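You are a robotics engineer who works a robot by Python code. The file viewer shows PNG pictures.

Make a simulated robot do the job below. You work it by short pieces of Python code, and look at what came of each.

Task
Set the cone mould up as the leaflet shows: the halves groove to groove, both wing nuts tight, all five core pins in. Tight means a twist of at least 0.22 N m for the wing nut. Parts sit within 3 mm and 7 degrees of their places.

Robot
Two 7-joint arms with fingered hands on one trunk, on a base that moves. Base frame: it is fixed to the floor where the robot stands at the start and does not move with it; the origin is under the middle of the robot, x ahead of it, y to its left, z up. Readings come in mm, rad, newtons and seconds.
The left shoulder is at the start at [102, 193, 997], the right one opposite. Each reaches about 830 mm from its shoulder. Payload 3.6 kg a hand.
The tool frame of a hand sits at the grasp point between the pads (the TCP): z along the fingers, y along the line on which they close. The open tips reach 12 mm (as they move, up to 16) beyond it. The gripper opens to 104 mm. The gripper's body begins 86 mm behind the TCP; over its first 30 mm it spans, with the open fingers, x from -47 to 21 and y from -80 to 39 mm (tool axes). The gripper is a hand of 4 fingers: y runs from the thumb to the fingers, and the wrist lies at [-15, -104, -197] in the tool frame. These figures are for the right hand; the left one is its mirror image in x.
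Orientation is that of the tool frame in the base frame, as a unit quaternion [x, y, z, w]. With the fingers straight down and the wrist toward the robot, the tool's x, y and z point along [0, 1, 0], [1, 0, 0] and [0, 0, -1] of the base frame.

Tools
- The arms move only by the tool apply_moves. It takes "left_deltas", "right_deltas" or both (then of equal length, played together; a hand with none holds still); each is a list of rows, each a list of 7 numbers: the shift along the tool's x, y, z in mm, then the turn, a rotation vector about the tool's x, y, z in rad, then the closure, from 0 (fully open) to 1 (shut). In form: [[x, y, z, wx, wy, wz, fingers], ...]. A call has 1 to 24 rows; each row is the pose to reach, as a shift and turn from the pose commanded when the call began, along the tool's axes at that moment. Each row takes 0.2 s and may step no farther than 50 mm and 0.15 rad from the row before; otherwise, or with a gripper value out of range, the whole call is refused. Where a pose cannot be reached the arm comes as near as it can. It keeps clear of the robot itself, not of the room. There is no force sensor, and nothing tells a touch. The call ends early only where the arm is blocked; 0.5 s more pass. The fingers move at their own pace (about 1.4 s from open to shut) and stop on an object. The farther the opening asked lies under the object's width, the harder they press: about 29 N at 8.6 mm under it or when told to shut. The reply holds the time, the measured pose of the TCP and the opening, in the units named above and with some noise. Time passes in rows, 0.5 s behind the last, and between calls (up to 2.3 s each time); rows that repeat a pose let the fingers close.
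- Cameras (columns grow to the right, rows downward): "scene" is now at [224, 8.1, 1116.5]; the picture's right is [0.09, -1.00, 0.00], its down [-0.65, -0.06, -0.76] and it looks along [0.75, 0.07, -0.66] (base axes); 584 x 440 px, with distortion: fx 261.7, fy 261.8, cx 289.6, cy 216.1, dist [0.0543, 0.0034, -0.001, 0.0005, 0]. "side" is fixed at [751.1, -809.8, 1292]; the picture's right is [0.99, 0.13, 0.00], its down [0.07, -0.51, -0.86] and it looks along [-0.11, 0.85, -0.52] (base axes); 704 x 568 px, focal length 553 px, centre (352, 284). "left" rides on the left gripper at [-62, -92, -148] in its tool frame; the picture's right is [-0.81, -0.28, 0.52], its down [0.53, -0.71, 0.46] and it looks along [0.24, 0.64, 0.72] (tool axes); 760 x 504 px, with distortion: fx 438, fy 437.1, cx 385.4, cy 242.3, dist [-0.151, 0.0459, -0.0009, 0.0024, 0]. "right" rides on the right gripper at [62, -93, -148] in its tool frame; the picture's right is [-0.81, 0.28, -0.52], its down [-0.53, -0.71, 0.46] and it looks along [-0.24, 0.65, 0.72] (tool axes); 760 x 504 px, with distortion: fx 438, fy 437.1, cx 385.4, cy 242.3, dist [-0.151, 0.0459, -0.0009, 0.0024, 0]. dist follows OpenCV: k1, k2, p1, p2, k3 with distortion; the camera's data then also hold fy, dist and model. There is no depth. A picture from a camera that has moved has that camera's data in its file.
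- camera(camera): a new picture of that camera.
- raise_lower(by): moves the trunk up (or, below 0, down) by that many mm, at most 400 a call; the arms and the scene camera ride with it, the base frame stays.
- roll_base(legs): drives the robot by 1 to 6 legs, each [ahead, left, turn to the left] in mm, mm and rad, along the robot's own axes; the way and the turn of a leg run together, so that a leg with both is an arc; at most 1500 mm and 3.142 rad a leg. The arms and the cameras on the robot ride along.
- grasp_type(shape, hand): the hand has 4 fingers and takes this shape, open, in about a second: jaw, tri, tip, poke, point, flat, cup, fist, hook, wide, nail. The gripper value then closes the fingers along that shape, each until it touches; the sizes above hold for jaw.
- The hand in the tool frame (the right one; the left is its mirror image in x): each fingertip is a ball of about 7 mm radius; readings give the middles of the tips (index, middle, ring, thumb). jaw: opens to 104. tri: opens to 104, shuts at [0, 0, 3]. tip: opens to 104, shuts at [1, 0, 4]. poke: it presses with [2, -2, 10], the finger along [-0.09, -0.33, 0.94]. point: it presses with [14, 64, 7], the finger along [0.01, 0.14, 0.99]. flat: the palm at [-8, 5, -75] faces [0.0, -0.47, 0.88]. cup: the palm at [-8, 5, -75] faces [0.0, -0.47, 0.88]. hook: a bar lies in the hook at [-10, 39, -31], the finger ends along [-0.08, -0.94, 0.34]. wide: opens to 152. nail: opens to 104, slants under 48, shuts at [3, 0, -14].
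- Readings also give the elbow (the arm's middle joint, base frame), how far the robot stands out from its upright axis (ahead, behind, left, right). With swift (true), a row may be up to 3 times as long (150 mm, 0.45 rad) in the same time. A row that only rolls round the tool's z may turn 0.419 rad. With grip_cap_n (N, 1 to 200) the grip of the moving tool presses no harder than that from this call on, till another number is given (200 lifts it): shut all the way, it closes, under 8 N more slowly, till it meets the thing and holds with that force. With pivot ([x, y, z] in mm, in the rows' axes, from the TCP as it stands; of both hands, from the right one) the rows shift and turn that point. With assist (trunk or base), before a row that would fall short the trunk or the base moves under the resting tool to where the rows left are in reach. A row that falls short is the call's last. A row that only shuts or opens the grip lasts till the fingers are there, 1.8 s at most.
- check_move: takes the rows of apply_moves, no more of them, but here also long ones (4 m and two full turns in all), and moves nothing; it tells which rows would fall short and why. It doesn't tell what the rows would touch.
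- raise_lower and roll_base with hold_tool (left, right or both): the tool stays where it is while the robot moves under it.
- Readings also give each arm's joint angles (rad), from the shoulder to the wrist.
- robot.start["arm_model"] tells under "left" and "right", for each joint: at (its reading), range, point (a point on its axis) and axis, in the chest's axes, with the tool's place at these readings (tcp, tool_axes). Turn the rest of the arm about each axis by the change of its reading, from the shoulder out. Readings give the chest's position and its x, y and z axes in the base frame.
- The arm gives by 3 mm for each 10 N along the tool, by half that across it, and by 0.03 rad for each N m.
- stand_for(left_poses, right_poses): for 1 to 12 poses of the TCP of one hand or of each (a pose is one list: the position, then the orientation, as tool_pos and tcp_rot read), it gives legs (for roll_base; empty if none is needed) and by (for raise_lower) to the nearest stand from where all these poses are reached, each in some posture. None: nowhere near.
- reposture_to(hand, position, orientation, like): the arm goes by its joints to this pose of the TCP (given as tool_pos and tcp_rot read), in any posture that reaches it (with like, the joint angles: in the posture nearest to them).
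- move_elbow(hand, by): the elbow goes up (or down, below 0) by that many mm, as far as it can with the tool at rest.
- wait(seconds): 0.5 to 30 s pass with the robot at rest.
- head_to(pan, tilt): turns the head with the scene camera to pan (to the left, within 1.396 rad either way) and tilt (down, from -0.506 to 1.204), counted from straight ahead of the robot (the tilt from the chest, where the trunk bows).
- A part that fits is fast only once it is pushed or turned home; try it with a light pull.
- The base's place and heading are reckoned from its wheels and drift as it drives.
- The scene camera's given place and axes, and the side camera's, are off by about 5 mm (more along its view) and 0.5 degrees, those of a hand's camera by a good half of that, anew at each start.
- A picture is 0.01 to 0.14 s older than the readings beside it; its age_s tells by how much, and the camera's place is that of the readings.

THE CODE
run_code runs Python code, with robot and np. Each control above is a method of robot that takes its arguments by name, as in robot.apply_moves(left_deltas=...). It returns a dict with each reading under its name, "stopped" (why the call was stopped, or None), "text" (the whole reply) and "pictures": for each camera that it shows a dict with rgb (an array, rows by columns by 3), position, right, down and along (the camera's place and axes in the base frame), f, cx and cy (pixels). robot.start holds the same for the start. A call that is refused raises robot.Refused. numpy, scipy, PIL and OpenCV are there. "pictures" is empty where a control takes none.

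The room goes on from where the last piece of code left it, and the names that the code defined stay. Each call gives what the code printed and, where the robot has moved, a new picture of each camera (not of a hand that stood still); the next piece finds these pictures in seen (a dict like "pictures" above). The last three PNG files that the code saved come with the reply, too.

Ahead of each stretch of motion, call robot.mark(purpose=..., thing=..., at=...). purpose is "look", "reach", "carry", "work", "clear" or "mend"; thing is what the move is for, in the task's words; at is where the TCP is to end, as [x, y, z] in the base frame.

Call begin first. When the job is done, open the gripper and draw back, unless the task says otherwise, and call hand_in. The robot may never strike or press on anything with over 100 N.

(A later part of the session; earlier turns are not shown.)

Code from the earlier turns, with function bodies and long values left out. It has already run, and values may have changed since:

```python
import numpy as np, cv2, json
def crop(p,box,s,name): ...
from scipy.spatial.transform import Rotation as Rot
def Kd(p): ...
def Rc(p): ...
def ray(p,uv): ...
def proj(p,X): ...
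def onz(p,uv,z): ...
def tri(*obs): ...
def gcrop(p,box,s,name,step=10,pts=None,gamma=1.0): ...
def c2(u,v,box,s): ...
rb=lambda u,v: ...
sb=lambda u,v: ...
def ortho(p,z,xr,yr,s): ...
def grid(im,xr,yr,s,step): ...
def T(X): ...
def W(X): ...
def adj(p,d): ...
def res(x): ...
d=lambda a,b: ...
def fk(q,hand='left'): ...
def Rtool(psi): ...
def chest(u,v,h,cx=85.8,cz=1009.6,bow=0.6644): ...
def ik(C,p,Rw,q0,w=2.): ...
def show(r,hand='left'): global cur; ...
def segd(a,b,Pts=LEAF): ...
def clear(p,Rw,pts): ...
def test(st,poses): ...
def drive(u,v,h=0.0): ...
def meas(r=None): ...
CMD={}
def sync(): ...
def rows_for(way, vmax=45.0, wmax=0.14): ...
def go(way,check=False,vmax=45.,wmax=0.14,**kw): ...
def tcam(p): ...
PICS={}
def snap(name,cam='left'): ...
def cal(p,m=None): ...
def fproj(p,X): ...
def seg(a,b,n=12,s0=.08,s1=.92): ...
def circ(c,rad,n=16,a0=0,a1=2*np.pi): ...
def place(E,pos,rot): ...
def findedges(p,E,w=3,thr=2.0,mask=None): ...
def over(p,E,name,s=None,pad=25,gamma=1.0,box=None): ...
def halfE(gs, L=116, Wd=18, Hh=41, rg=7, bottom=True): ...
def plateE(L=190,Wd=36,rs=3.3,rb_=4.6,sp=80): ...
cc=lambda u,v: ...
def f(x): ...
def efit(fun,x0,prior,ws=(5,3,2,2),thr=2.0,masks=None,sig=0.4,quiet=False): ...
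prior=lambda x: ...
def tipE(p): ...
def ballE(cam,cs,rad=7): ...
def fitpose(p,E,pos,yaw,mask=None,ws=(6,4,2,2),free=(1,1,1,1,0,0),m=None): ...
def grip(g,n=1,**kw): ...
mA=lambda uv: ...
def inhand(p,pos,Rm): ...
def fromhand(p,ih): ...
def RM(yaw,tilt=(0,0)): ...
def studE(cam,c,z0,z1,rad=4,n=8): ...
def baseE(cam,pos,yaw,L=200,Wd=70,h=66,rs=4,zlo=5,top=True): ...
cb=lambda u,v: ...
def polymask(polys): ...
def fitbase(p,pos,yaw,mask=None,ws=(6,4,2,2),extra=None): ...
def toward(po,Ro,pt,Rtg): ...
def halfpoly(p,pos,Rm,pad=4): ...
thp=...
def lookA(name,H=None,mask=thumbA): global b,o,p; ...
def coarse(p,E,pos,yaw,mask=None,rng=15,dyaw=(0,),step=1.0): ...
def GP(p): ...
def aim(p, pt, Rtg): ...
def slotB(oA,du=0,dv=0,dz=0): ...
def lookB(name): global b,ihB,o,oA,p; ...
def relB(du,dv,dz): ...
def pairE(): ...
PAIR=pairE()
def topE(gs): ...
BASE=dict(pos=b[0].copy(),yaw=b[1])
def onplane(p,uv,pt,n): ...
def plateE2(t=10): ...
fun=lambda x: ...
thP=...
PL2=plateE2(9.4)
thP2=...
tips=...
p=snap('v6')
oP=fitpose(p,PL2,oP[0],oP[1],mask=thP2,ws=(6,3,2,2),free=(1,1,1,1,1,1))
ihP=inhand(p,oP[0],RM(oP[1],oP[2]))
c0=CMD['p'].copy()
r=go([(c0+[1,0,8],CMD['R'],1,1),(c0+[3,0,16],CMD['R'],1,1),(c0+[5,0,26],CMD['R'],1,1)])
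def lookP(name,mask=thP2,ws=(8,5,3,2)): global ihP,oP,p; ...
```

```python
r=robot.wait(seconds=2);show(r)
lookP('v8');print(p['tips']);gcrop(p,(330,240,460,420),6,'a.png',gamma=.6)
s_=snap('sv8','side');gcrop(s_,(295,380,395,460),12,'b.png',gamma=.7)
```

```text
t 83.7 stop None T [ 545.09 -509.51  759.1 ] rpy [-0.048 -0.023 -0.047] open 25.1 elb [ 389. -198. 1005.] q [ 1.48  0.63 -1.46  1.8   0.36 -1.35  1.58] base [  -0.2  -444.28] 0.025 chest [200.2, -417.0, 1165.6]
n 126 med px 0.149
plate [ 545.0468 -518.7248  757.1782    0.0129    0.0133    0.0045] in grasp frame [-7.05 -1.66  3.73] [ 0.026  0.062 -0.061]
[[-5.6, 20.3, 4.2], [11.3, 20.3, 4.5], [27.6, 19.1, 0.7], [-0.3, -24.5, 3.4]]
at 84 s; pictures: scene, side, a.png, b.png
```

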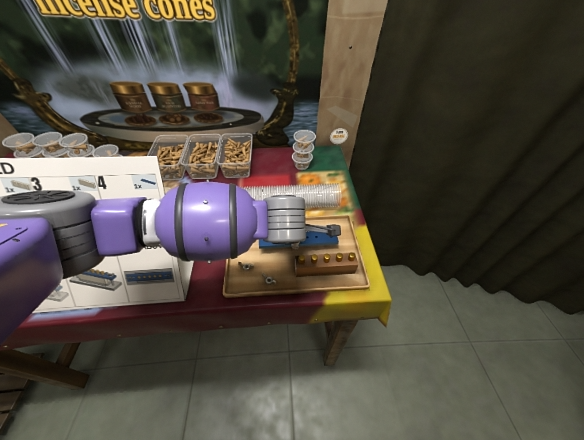

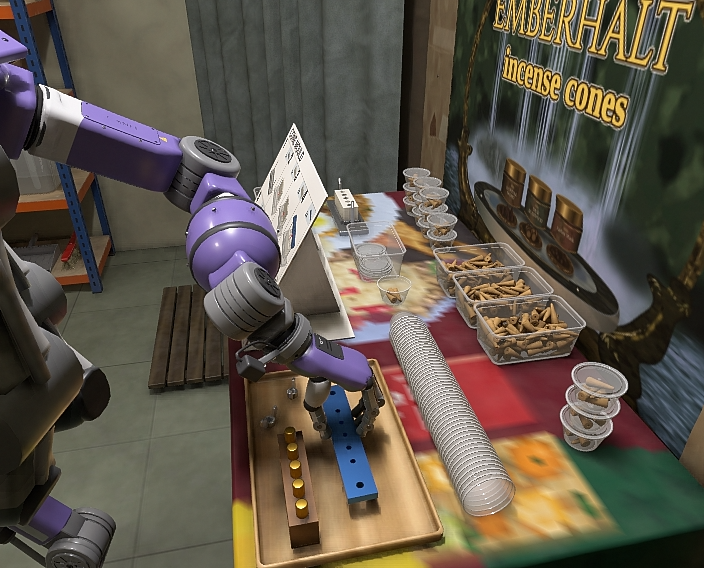

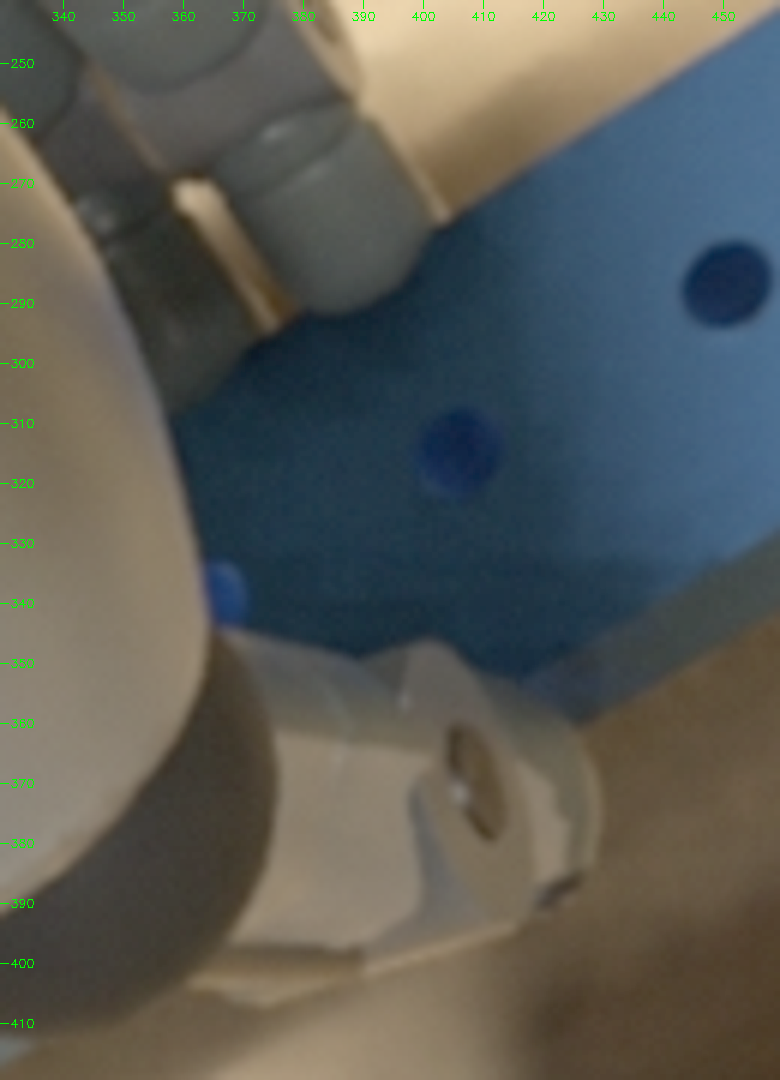

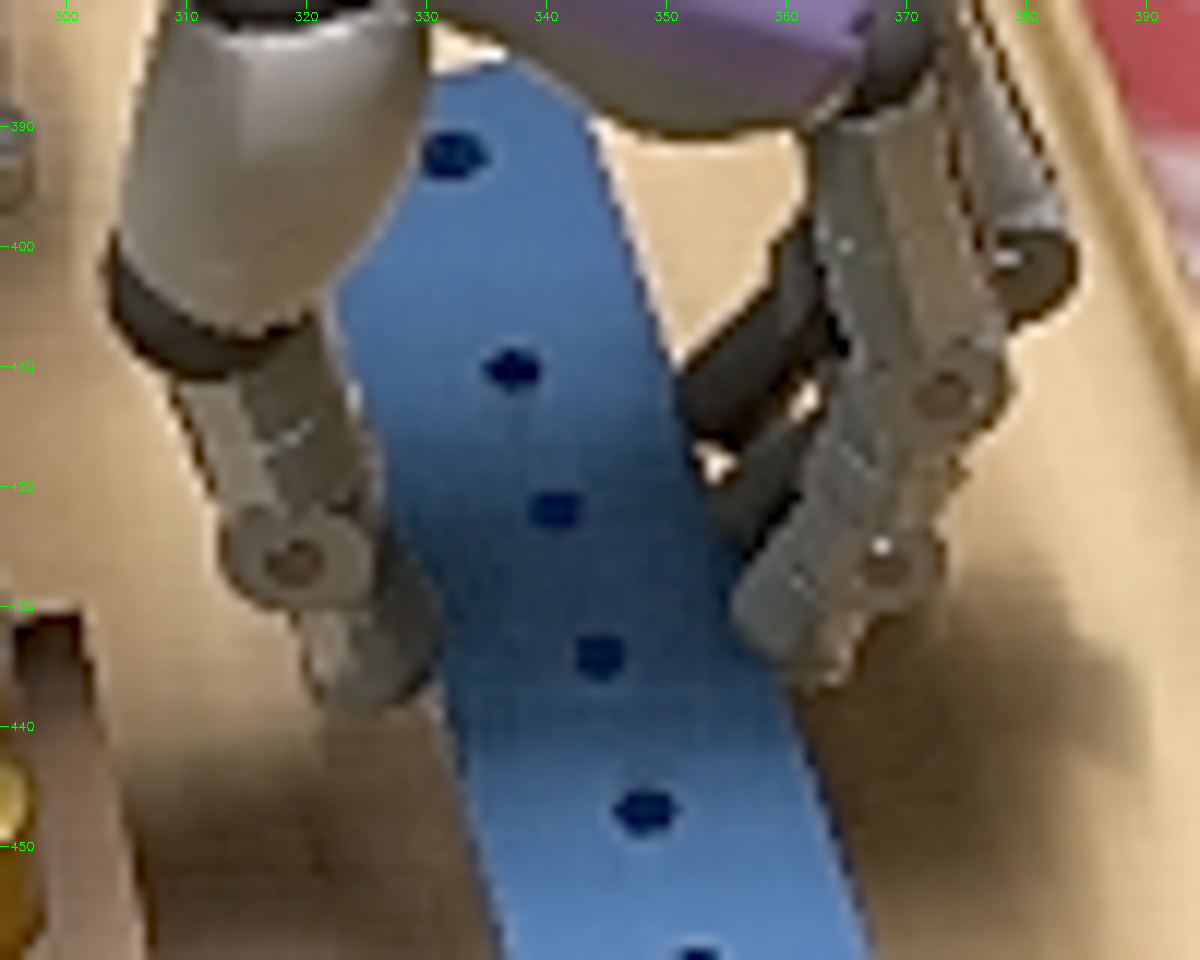

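```python
Rc_=Rtool(-0.06)@Rot.from_rotvec([-.026,-.062,0]).as_matrix()
c0=CMD['p'].copy()
r=go([(c0+[2,2,15],CMD['R'],1,1),((552,-490,830),Rc_,1,2),((570,-415,1020),Rc_,1,6),((572,-410,1038),Rc_,1,1),((572,-408,1044),Rc_,1,1)],vmax=38)
lookP('v9');print(p['tips'])
if abs((p['R'].T@(oP[0]-GP(p)))[2]-3.7)<0.9:
    r=drive(118,150)
    lookP('m13');print(p['tips'])
```

```text
t 86.2 stop None T [ 571.73 -408.66 1045.3 ] rpy [-0.055 -0.027 -0.057] open 24.8 elb [ 391. -117. 1138.] q [ 1.93  0.96 -1.1   2.06  1.01 -1.66  1.22] base [  -0.2  -444.28] 0.025 chest [200.2, -417.0, 1165.3]
  meas-cmd [-0.27 -0.66  1.3 ] [ 0.0068 -0.001   0.0023]
n 130 med px 0.092
plate [ 572.9137 -419.0567 1043.8973   -0.033    -0.0185   -0.0062] in grasp frame [-7.92 -1.79  3.95] [ 0.019  0.037 -0.025]
[[-6.3, 21.1, 3.9], [11.3, 20.3, 4.5], [27.6, 20.1, 1.3], [0.6, -24.2, 3.7]]
t 92.1 stop None T [ 690.83  168.02 1043.7 ] rpy [-0.062 -0.028 -0.08 ] open 24.8 elb [ 514.  465. 1138.] q [ 1.93  0.96 -1.1   2.06  1.02 -1.66  1.22] base [118.62 147.96] 0.003 chest [116.9, 175.6, 1164.1]
n 126 med px 0.132
plate [ 689.9099  157.2737 1042.8591   -0.0198   -0.0246    0.0023] in grasp frame [-8.6  -2.25  4.22] [ 0.027  0.038 -0.061]
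[[-6.3, 21.1, 3.9], [11.4, 19.7, 4.3], [28.3, 18.6, 0.1], [-1.1, -24.6, 3.9]]
at 92 s; pictures: scene, right, left, side
```

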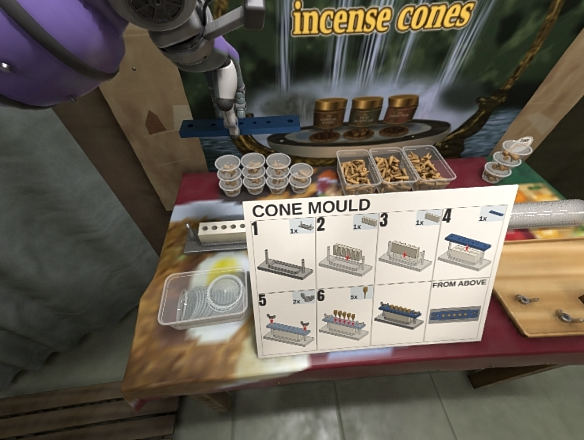

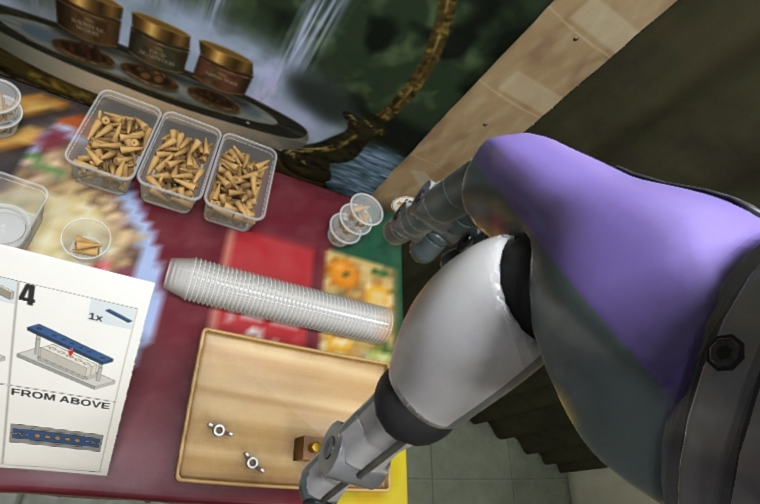

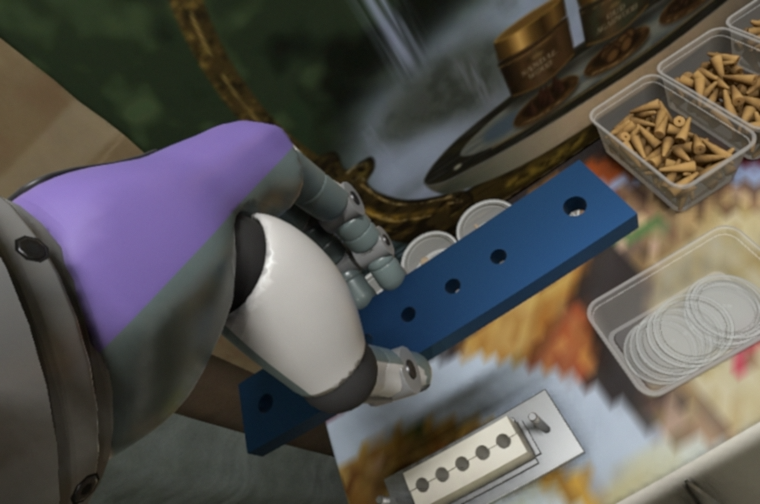

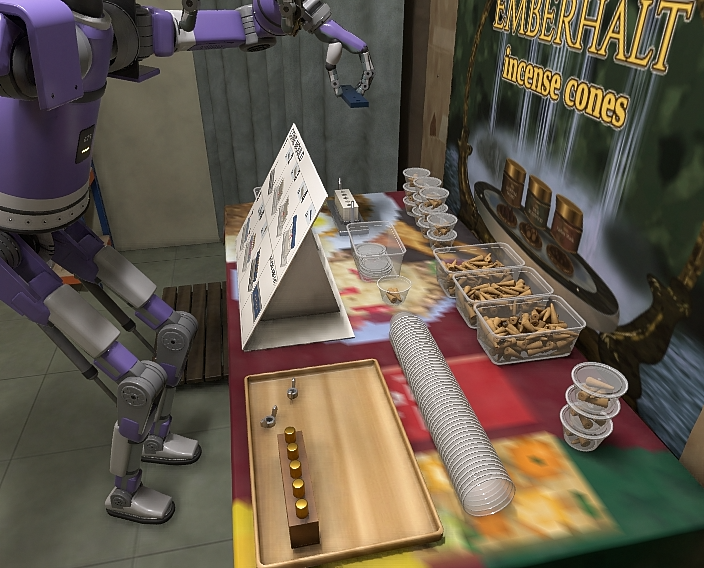

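```python
def pairpoly(p,bp,by,pad=3):
    C=np.array([[x,y,z] for x in(-18.6,18.6) for y in(-58,58) for z in(0,42)])@RM(by).T+bp
    uv=fproj(p,C);h=cv2.convexHull(uv.astype(np.float32))[:,0];c=h.mean(0);d=h-c
    return h+pad*d/np.linalg.norm(d,axis=1)[:,None]
def platepoly(p,oP,pad=3):
    C=np.array([[x,y,z] for x in(-18,18) for y in(-95,95) for z in(0,-9.5)])@RM(oP[1],oP[2]).T+oP[0]
    uv=fproj(p,C);h=cv2.convexHull(uv.astype(np.float32))[:,0];c=h.mean(0);d=h-c
    return h+pad*d/np.linalg.norm(d,axis=1)[:,None]
thpP=[(0,100),(300,100),(405,270),(400,345),(436,355),(436,410),(345,415),(225,335),(100,504),(0,504)]
m_=polymask([thpP,platepoly(p,oP)])
pos,yaw=coarse(p,PAIR,BASE['pos']+[.4,0,42],BASE['yaw'],m_,rng=20,dyaw=(-.02,0,.02))
o=fitpose(p,PAIR,pos,yaw,mask=m_,ws=(3,2,2))
b=fitbase(p,o[0]-[.4,0,42],o[1],mask=polymask([thpP,platepoly(p,oP),pairpoly(p,o[0]-[.4,0,42],o[1])]),ws=(3,2,2))
pp,RR=toward(oP[0],RM(oP[1],oP[2]),b[0]+RM(b[1])@[6,12,65+9.5+50],RM(b[1]));print(pp)
r=go([((700,215,1035),RR,1,2),((705,255,1000),RR,1,2),((704,258,900),RR,1,3),(pp,RR,1,2)],vmax=38)
lookP('m14')
b=fitbase(p,b[0],b[1],mask=polymask([thpP,platepoly(p,oP),pairpoly(p,b[0],b[1])]),ws=(5,3,2,2))
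over(p,np.vstack([b[2],oP[3][0][1]]),'a.png',gamma=.8)
```

```text
coarse (np.float64(2025.0), np.float64(-3.0), np.float64(-5.0), -0.02)
n 133 med px 0.176
 pos [693.65 233.54 778.21] yaw -0.0028 tilt 0.0000 -0.0000 sd [0.145 0.158 0.559 0.001 0.    0.   ]
n 79 med px 0.248
 base [693.6  233.81 734.8 ] yaw -0.0079 [0.134 0.089 0.449 0.001]
[700.48 256.5  860.41]
t 94.4 stop None T [697.25 257.08 859.1 ] rpy [-0.037 -0.023 -0.067] open 24.9 elb [ 447.  538. 1092.] q [ 1.5   1.23 -1.24  2.07  0.68 -1.17  1.26] base [118.65 148.06] 0.003 chest [116.9, 177.1, 1164.2]
  meas-cmd [-3.23  0.58 -1.31] [0.0002 0.0045 0.0012]
n 130 med px 0.168
plate [696.5974 247.5607 858.1289  -0.009   -0.0027   0.0003] in grasp frame [-7.86 -1.72  3.63] [ 0.023  0.035 -0.059]
n 102 med px 0.464
 base [692.27 235.39 735.65] yaw -0.0037 [0.053 0.046 0.136 0.001]
at 94 s; pictures: scene, left, side, a.png
```

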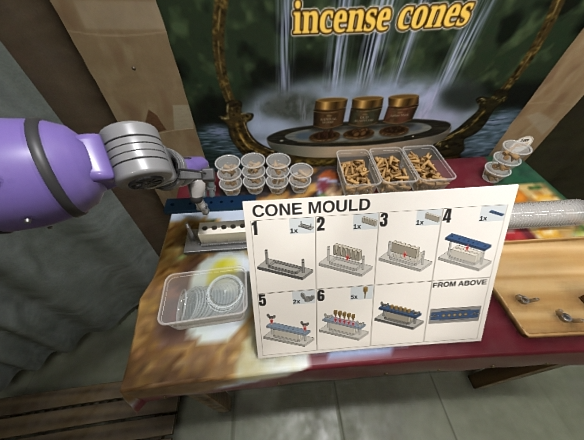

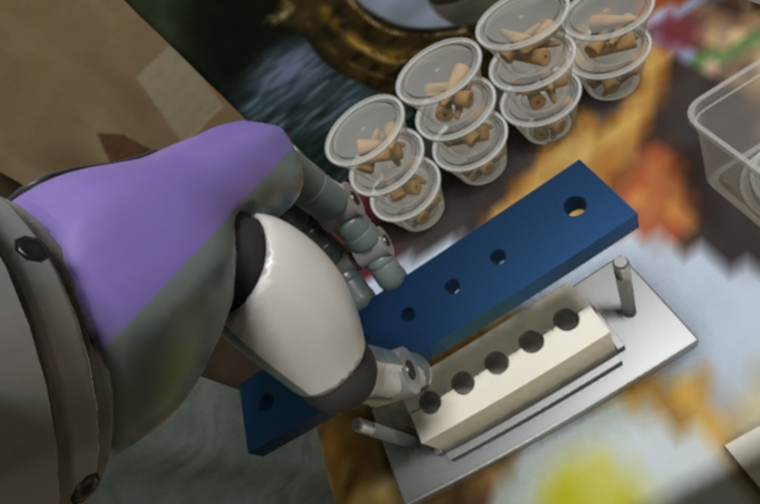

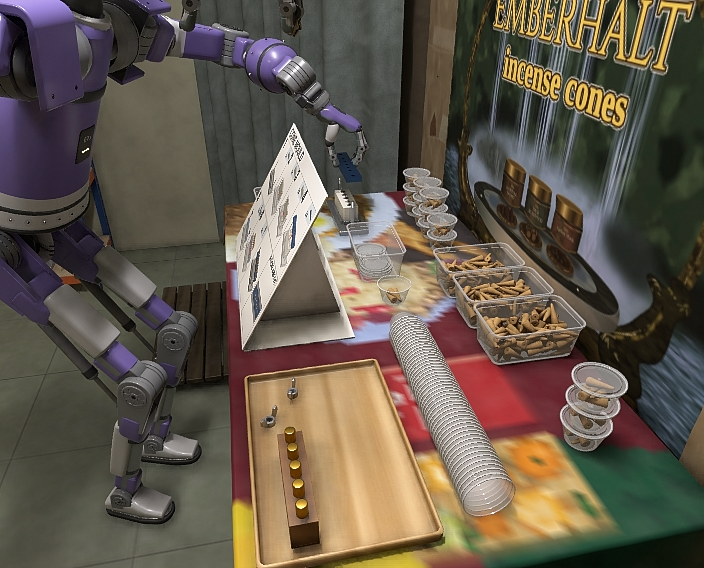

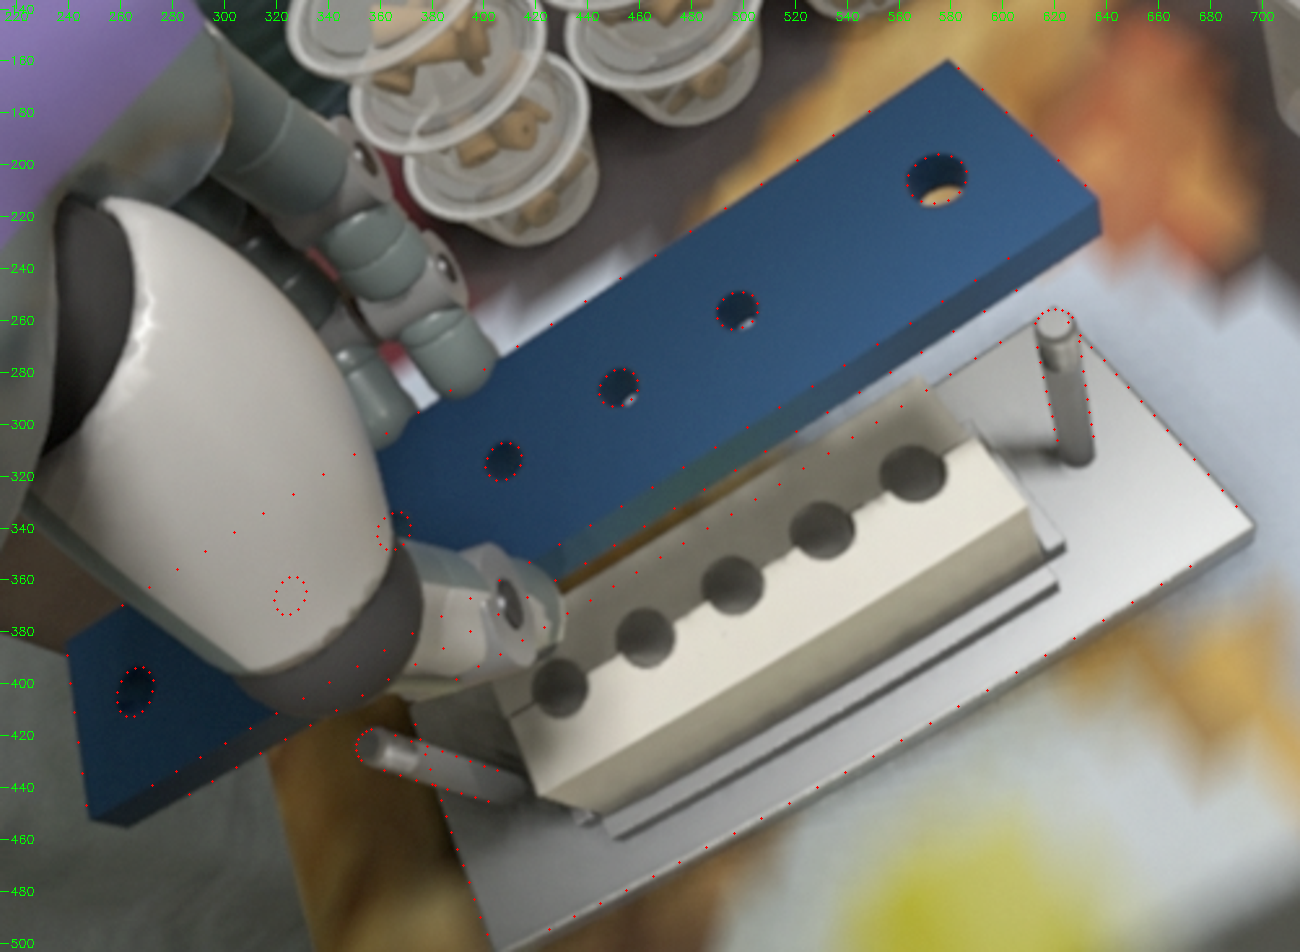

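```python
def mouldE(cam,pos,Rm,m,pair=True,studtop=True,zs=(4,62)):
    nx,rx,ry,ly,fx,rlx,rlh,h,rs,rt,bx,by0,by1,bh=m
    E=[seg((nx,-98,0),(nx,98,0),30,.02,.98),seg((-33,ry,0),(33,ry,0),16),seg((-33,ly,0),(33,ly,0),16),seg((fx,-98,0),(fx,98,0),24,.02,.98),
       seg((rlx,-58,rlh),(rlx,58,rlh),24),seg((rx,-58,0),(rx,58,0),24)]
    if pair:
        E+=[seg((bx,by0,bh),(bx,by1,bh),24),seg((bx,by0,bh),(bx,by0,12),8),seg((bx,by1,bh),(bx,by1,12),8),seg((bx,by0,bh),(0,by0,bh),6)]
    E=[place(np.vstack(E),pos,Rm)]
    for k in(-1,1):
        c=pos+Rm@[0,80*k,0];d=Rm.T@(c-cam['position']);d=d[:2]/np.linalg.norm(d[:2]);a=np.array([-d[1],d[0]])*rs
        for s in(-1,1):E.append(place(seg(np.r_[s*a,zs[0]],np.r_[s*a,zs[1]],14,0,1),c,Rm))
        if studtop:
            an=np.arctan2(d[1],d[0]);E.append(place(circ((0,0,h),rt,8,an-1.2,an+1.2),c,Rm))
    return np.vstack(E)
M0=np.array([-34.3,-24.6,-99.5,99.5,35,-24.6,9,65,3.9,3.4,-18,-58.4,57.6,42])
def boxpoly(p,pos,Rm,xs,ys,zs,pad=3):
    C=np.array([[x,y,z] for x in xs for y in ys for z in zs])@Rm.T+pos
    uv=fproj(p,C);h=cv2.convexHull(uv.astype(np.float32))[:,0];c=h.mean(0);d=h-c
    return h+pad*d/np.linalg.norm(d,axis=1)[:,None]
thpO=[(0,100),(300,100),(408,260),(375,350),(442,355),(442,425),(345,425),(225,335),(100,504),(0,504)]
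views=[('m1',[694.24,236.26,733.83],False,[thp,[(290,380),(515,200),(565,290),(350,422),(285,398)]]),
       ('m2',[694.59,236.47,734.69],False,[thp,[(290,380),(515,200),(565,290),(350,422),(285,398)]]),
       ('m4',[694.95,235.6,733.86],False,[thpO,[(418,392),(588,290),(615,325),(615,340),(460,432),(425,425)]]),
       ('m12',[696.59,238.11,735.34],True,[thpO,[(425,380),(575,287),(590,312),(425,410)]]),
       ('m14',b[0],True,[thpP,platepoly(p,oP),[(405,385),(572,276),(585,300),(410,410)]])]
def fun(x):
    return [(PICS[k],mouldE(PICS[k],x[14+6*i:17+6*i],RM(x[17+6*i],x[18+6*i:20+6*i]),x[:14],pr)) for i,(k,_,pr,_) in enumerate(views)]
x0=np.r_[M0,np.concatenate([np.r_[v[1],-.004,0,0] for v in views])]
sg=np.r_[[1,1,1,1,1,1,2,2,.3,.5,.5,.5,.5,.5],np.tile([3,3,3,.02,.004,.004],len(views))]
x,sd=efit(fun,x0,lambda x:(x-x0)/sg,ws=(3,2,1.5,1.5),masks=[polymask(v[3]) for v in views])
print(x[:14],sd[:14]);print(np.array2string(x[14:].reshape(-1,6),precision=4))
MM=x[:14].copy();XM=x.copy()
over(*fun(x)[4],'a.png',gamma=.8);over(*fun(x)[1],'b.png',gamma=.8)
```

```text
n 979 med px 0.13
[-34.91 -24.66 -98.46  99.08  34.18 -24.72   8.37  66.35   3.92   2.47 -18.48 -58.1   57.65  41.42] [0.1  0.11 0.12 0.22 0.22 0.14 0.39 0.38 0.01 0.11 0.17 0.09 0.23 0.44]
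[[694.6202 235.8975 734.827   -0.0006  -0.0028  -0.0056]
 [694.9428 236.2596 734.5817  -0.0008   0.0022  -0.0017]
 [695.3438 235.3025 734.875   -0.0016   0.0009  -0.005 ]
 [697.0542 237.8187 736.4655   0.0014  -0.0003  -0.0034]
 [692.5394 235.1292 736.145    0.0003   0.0018  -0.0004]]
at 94 s; pictures: a.png, b.png
```

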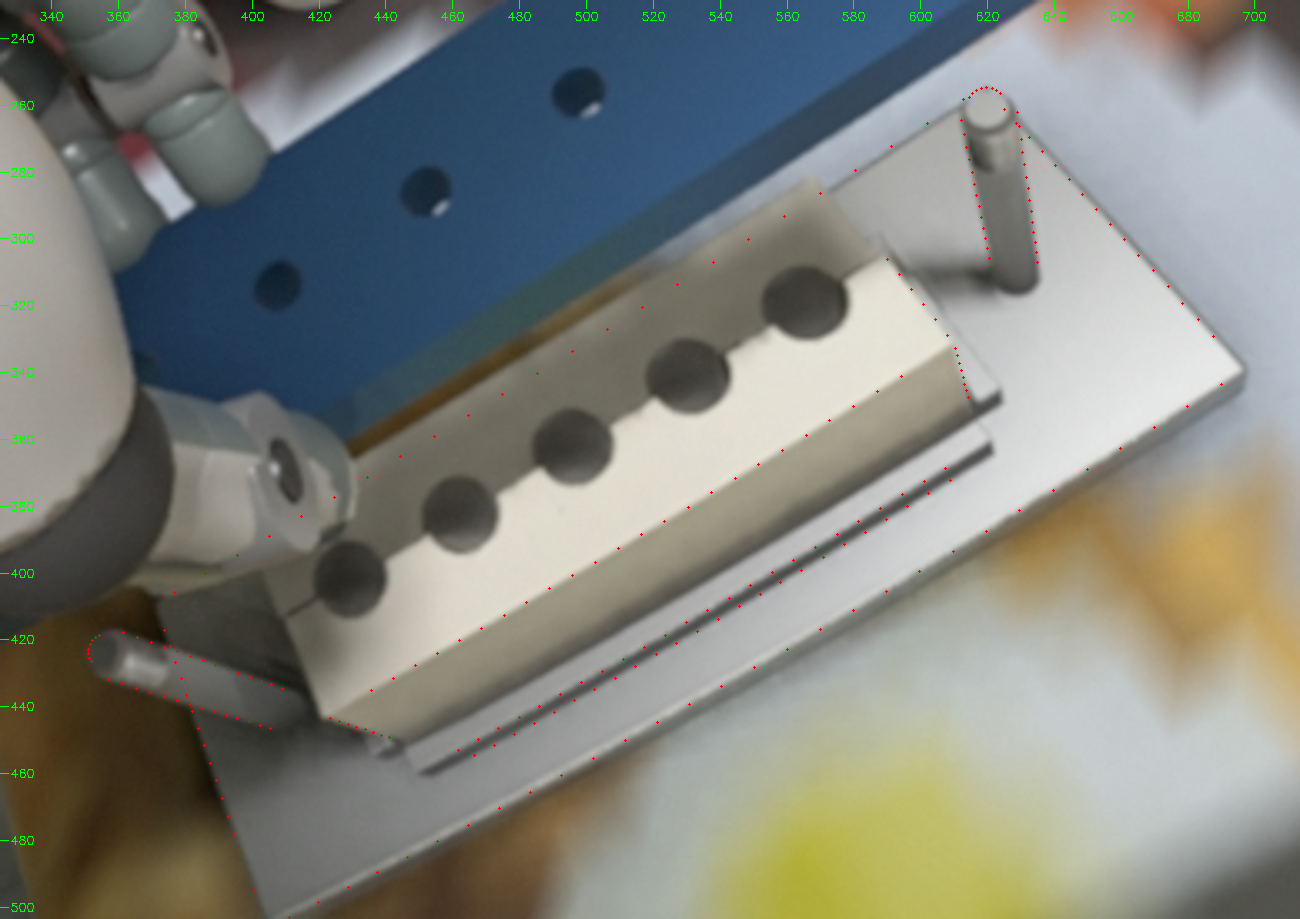

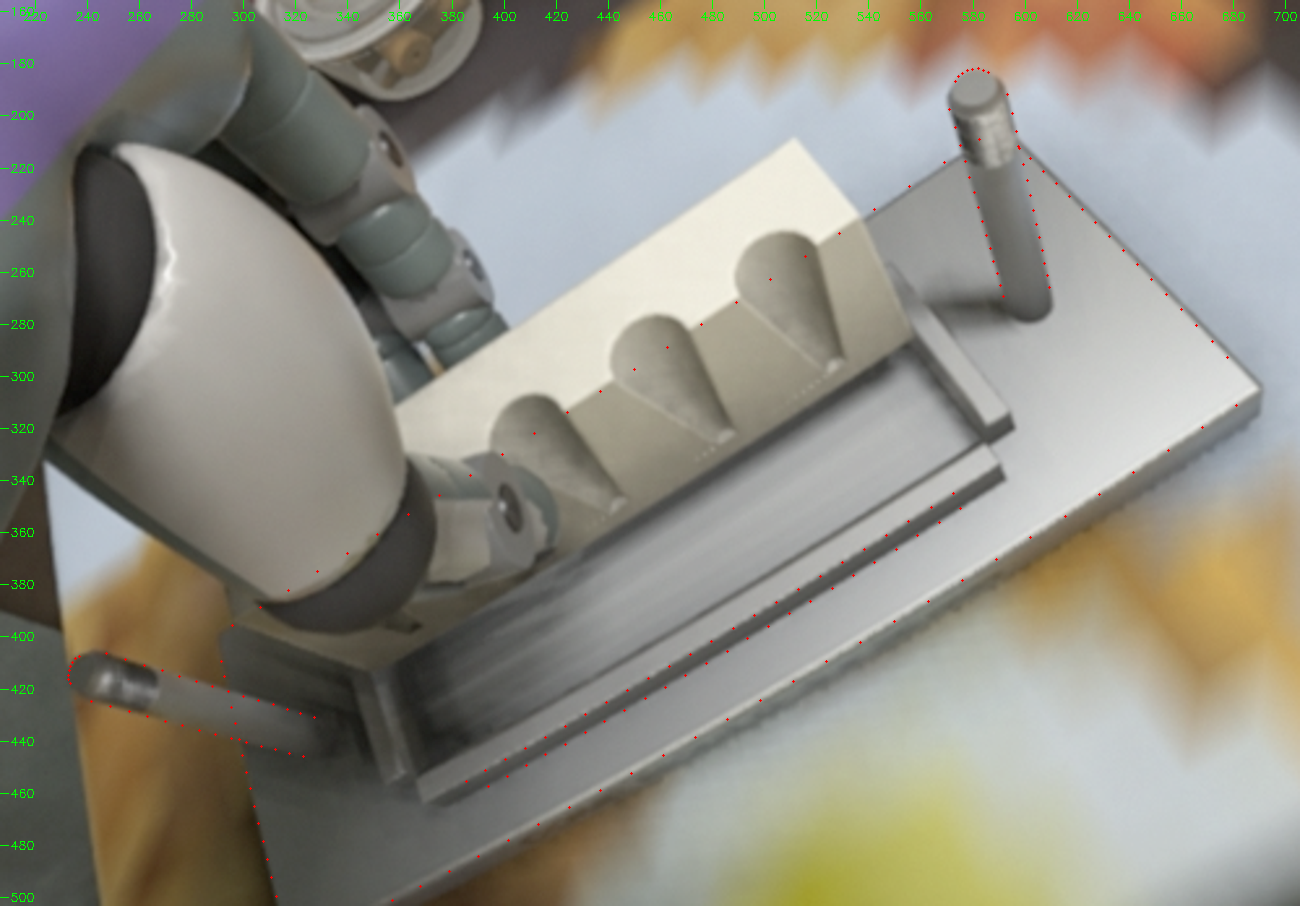

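```python
MB=XM[-6:].copy()
def fitmould(p,mask,ws=(5,3,2,1.5),**kw):
    global MB
    fun=lambda x:[(p,mouldE(p,x[:3],RM(x[3],x[4:]),MM,**kw))]
    x0=np.r_[MB[:4],0,0]
    x,sd=efit(fun,x0,lambda x:(x-x0)/[5,5,3,.02,.004,.004],ws=ws,masks=[mask])
    MB=x;print('mould',np.array2string(x,precision=4),np.array2string(sd,precision=3));return fun(x)[0][1]
def MR(): return RM(MB[3],MB[4:])
def holes():
    return np.array([MR().T@(oP[0]+RM(oP[1],oP[2])@[0,80*k,-9.4]-MB[:3])-[0,80*k,65.5] for k in(-1,1)])
pp,RR=toward(oP[0],RM(oP[1],oP[2]),MB[:3]+MR()@[0,0,65.5+9.4+4],MR())
r=go([(pp+[2,8,22],RR,1,1),(pp+[0,0,6],RR,1,2),(pp,RR,1,2)])
def lookPM(name):
    lookP(name,ws=(6,3,2,2))
    E=fitmould(p,polymask([thpP,platepoly(p,oP),boxpoly(p,MB[:3],MR(),(5,36),(-60,100),(0,0)),boxpoly(p,MB[:3],MR(),(0,18),(-58,58),(42,42))]),studtop=False)
    print('hole bottoms minus stud tops (right, left)\n',holes())
    over(p,np.vstack([E,oP[3][0][1]]),'a.png',gamma=.7)
lookPM('m15')
```

```text
t 95.7 stop None T [696.15 243.91 818.1 ] rpy [-0.036 -0.025 -0.059] open 24.9 elb [ 459.  520. 1071.] q [ 1.45  1.16 -1.31  2.01  0.56 -1.13  1.35] base [118.65 148.06] 0.003 chest [116.9, 177.0, 1164.3]
  meas-cmd [-0.15 -0.04  0.73] [-0.0033  0.0037  0.0003]
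n 128 med px 0.18
plate [694.9042 232.9011 815.4999  -0.0001  -0.0034   0.0016] in grasp frame [-7.64 -2.1   3.73] [ 0.025  0.034 -0.059]
n 162 med px 0.113
mould [693.2189 234.2914 735.3585   0.0018   0.0009  -0.0013] [0.043 0.031 0.117 0.001 0.001 0.001]
hole bottoms minus stud tops (right, left)
 [[ 1.61 -1.36  5.59]
 [ 1.91 -1.36  4.89]]
at 96 s; pictures: scene, left, side, a.png
```

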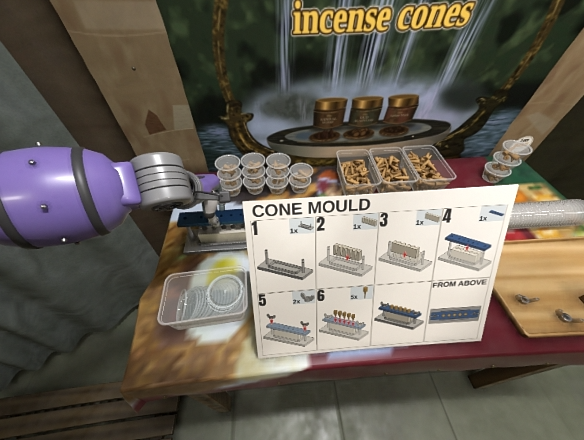

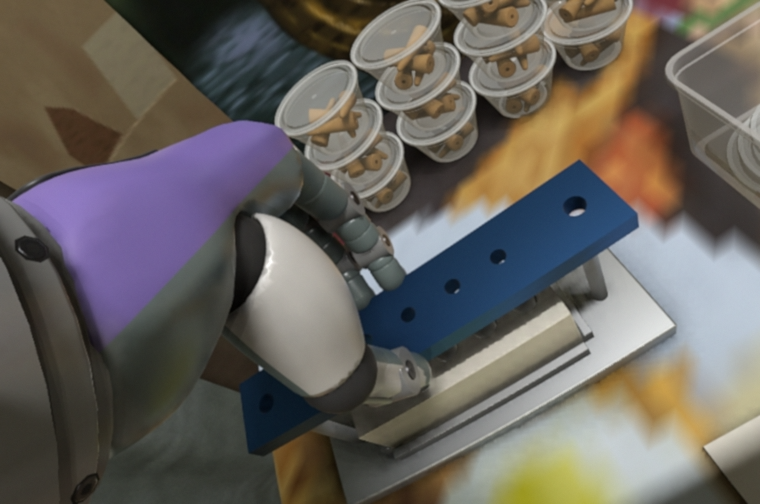

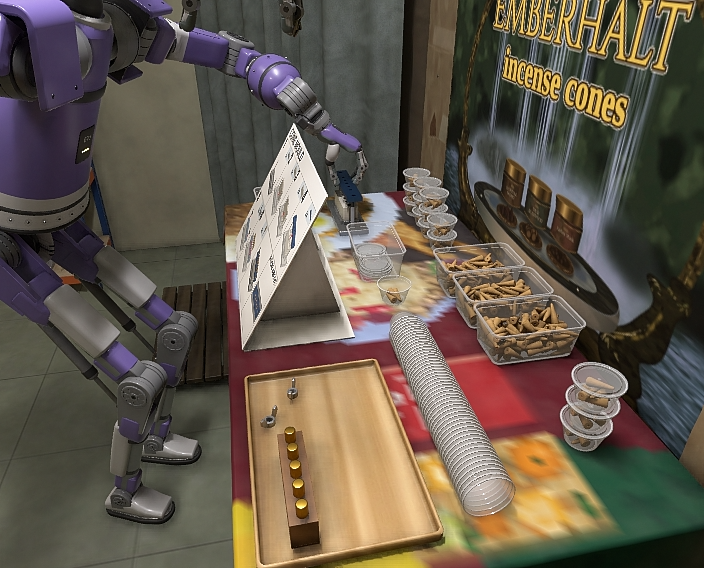

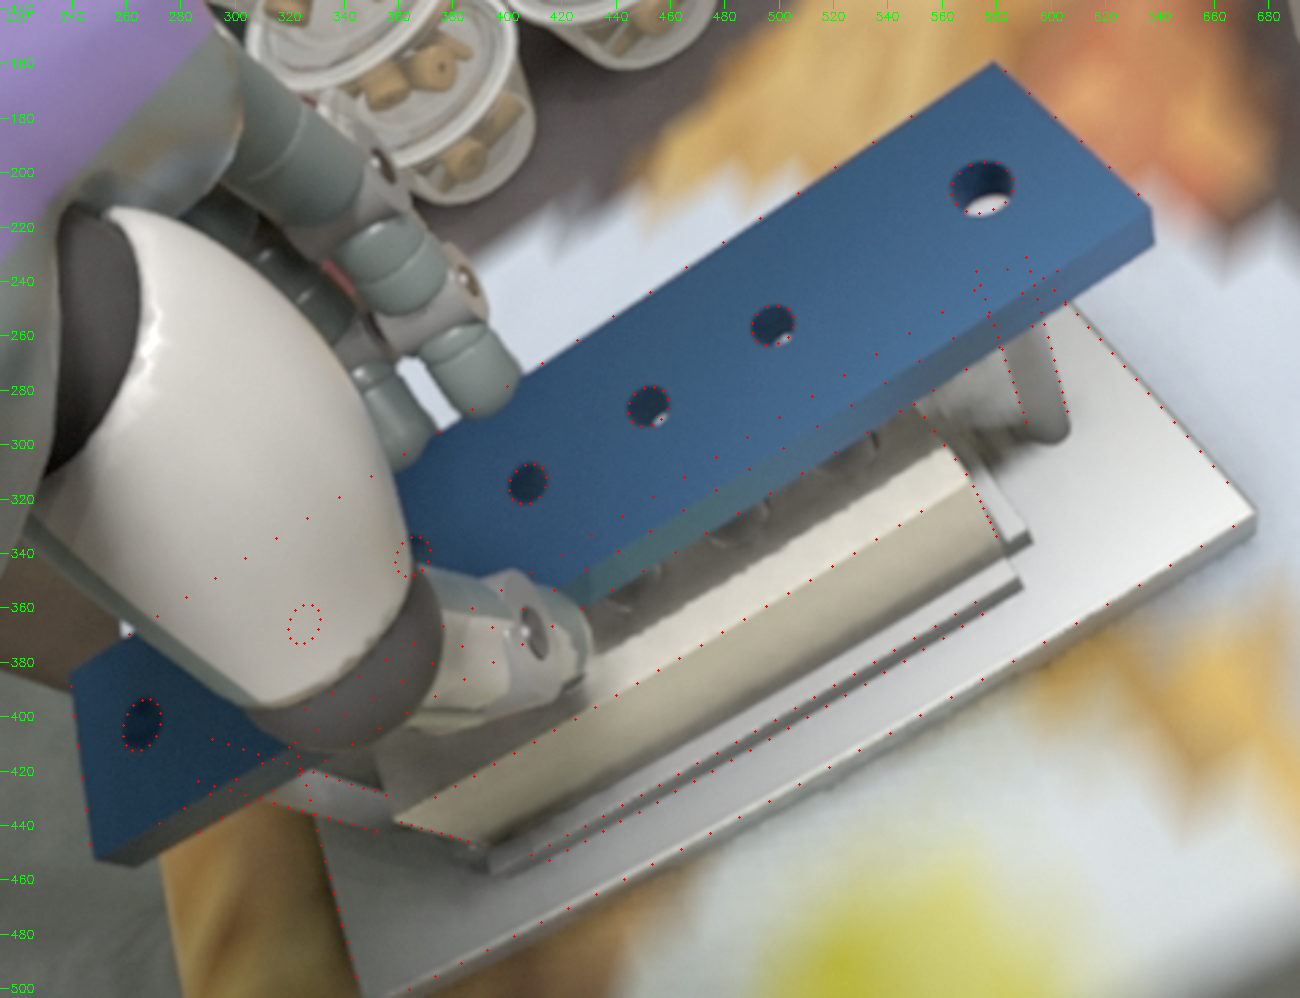

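```python
h=holes().mean(0)
r=go([(CMD['p']+[-h[0],-h[1],1.3-h[2]],CMD['R'],1,2)])
lookPM('m16')
```

```text
t 96.4 stop None T [693.76 244.96 814.3 ] rpy [-0.036 -0.025 -0.059] open 24.9 elb [ 455.  524. 1072.] q [ 1.44  1.16 -1.31  2.02  0.55 -1.12  1.36] base [118.65 148.06] 0.003 chest [116.8, 177.1, 1164.3]
  meas-cmd [-0.79 -0.35  0.87] [-0.0033  0.0037  0.0003]
n 130 med px 0.146
plate [694.0949 235.5836 811.6679   0.0004  -0.0058   0.0016] in grasp frame [-7.81 -1.99  3.78] [ 0.025  0.031 -0.06 ]
n 146 med px 0.107
mould [694.3369 235.2553 735.6988   0.0028   0.0004  -0.0036] [0.044 0.035 0.115 0.001 0.001 0.001]
hole bottoms minus stud tops (right, left)
 [[-0.2   0.3   1.57]
 [ 0.17  0.3   0.57]]
at 96 s; pictures: scene, left, side, a.png
```

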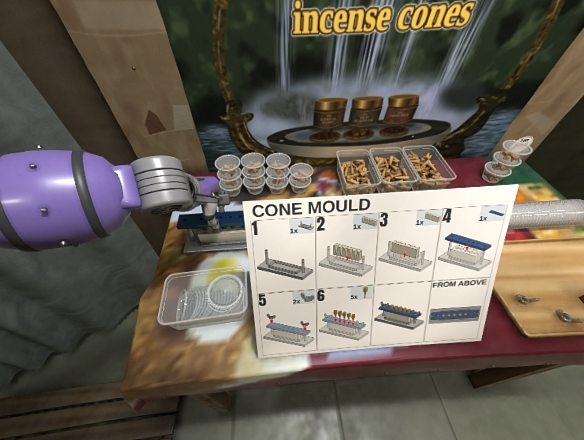

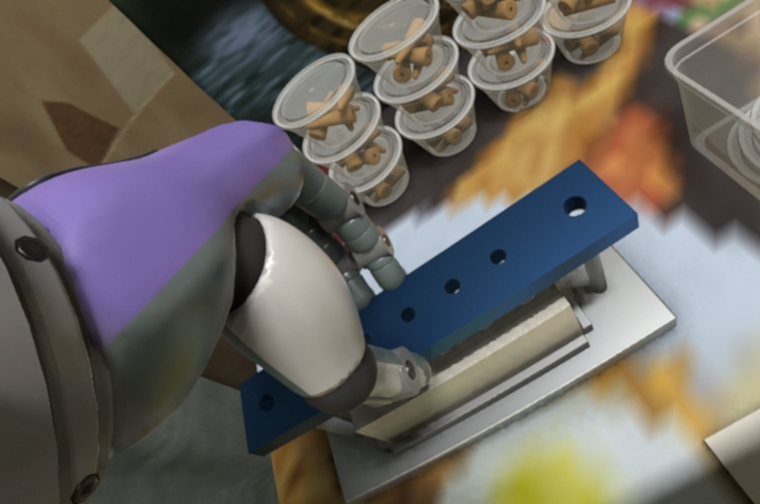

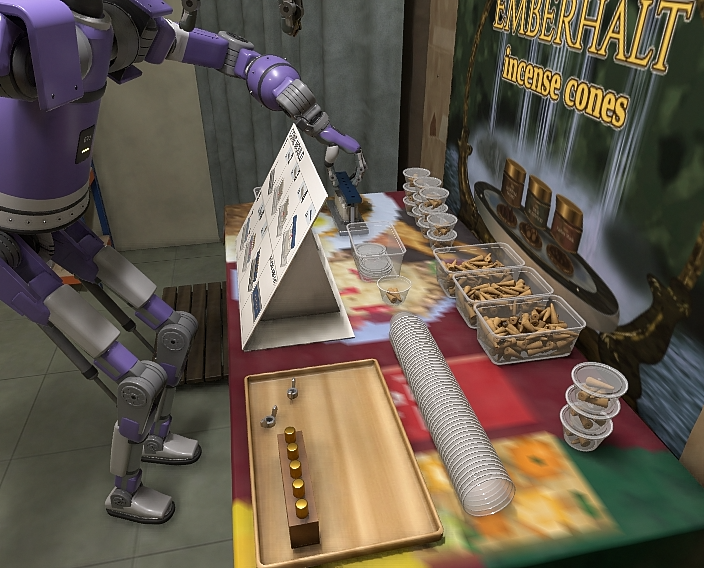

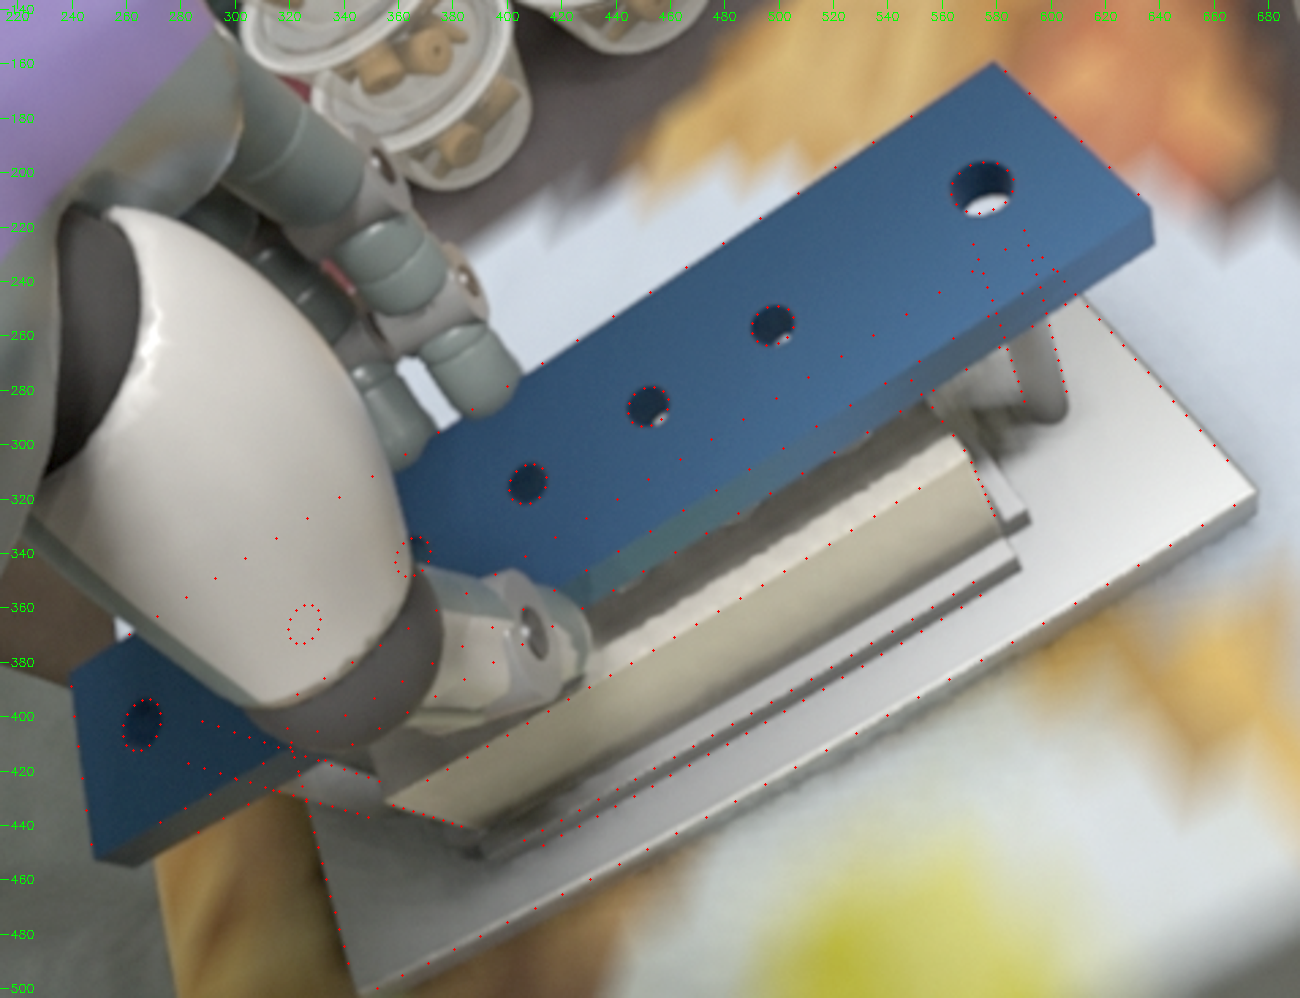

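```python
r=go([(CMD['p']+[0,-.2,-7],CMD['R'],1,4)])
lookPM('m17')
```

```text
t 97.5 stop None T [693.32 245.22 807.1 ] rpy [-0.036 -0.025 -0.059] open 24.9 elb [ 453.  523. 1068.] q [ 1.43  1.16 -1.31  2.01  0.53 -1.11  1.36] base [118.65 148.06] 0.003 chest [116.8, 177.0, 1164.3]
  meas-cmd [-1.22  0.11  0.67] [-0.0033  0.0037  0.0003]
n 129 med px 0.161
plate [692.4648 235.0851 805.3863  -0.      -0.0037   0.0028] in grasp frame [-7.71 -2.04  3.75] [ 0.027  0.033 -0.059]
n 142 med px 0.093
mould [693.2801 235.0589 735.4998   0.0022   0.0026  -0.0033] [0.044 0.034 0.113 0.001 0.001 0.001]
hole bottoms minus stud tops (right, left)
 [[-0.82  0.15 -4.51]
 [-0.47  0.15 -5.51]]
at 98 s; pictures: scene, left, side, a.png
```

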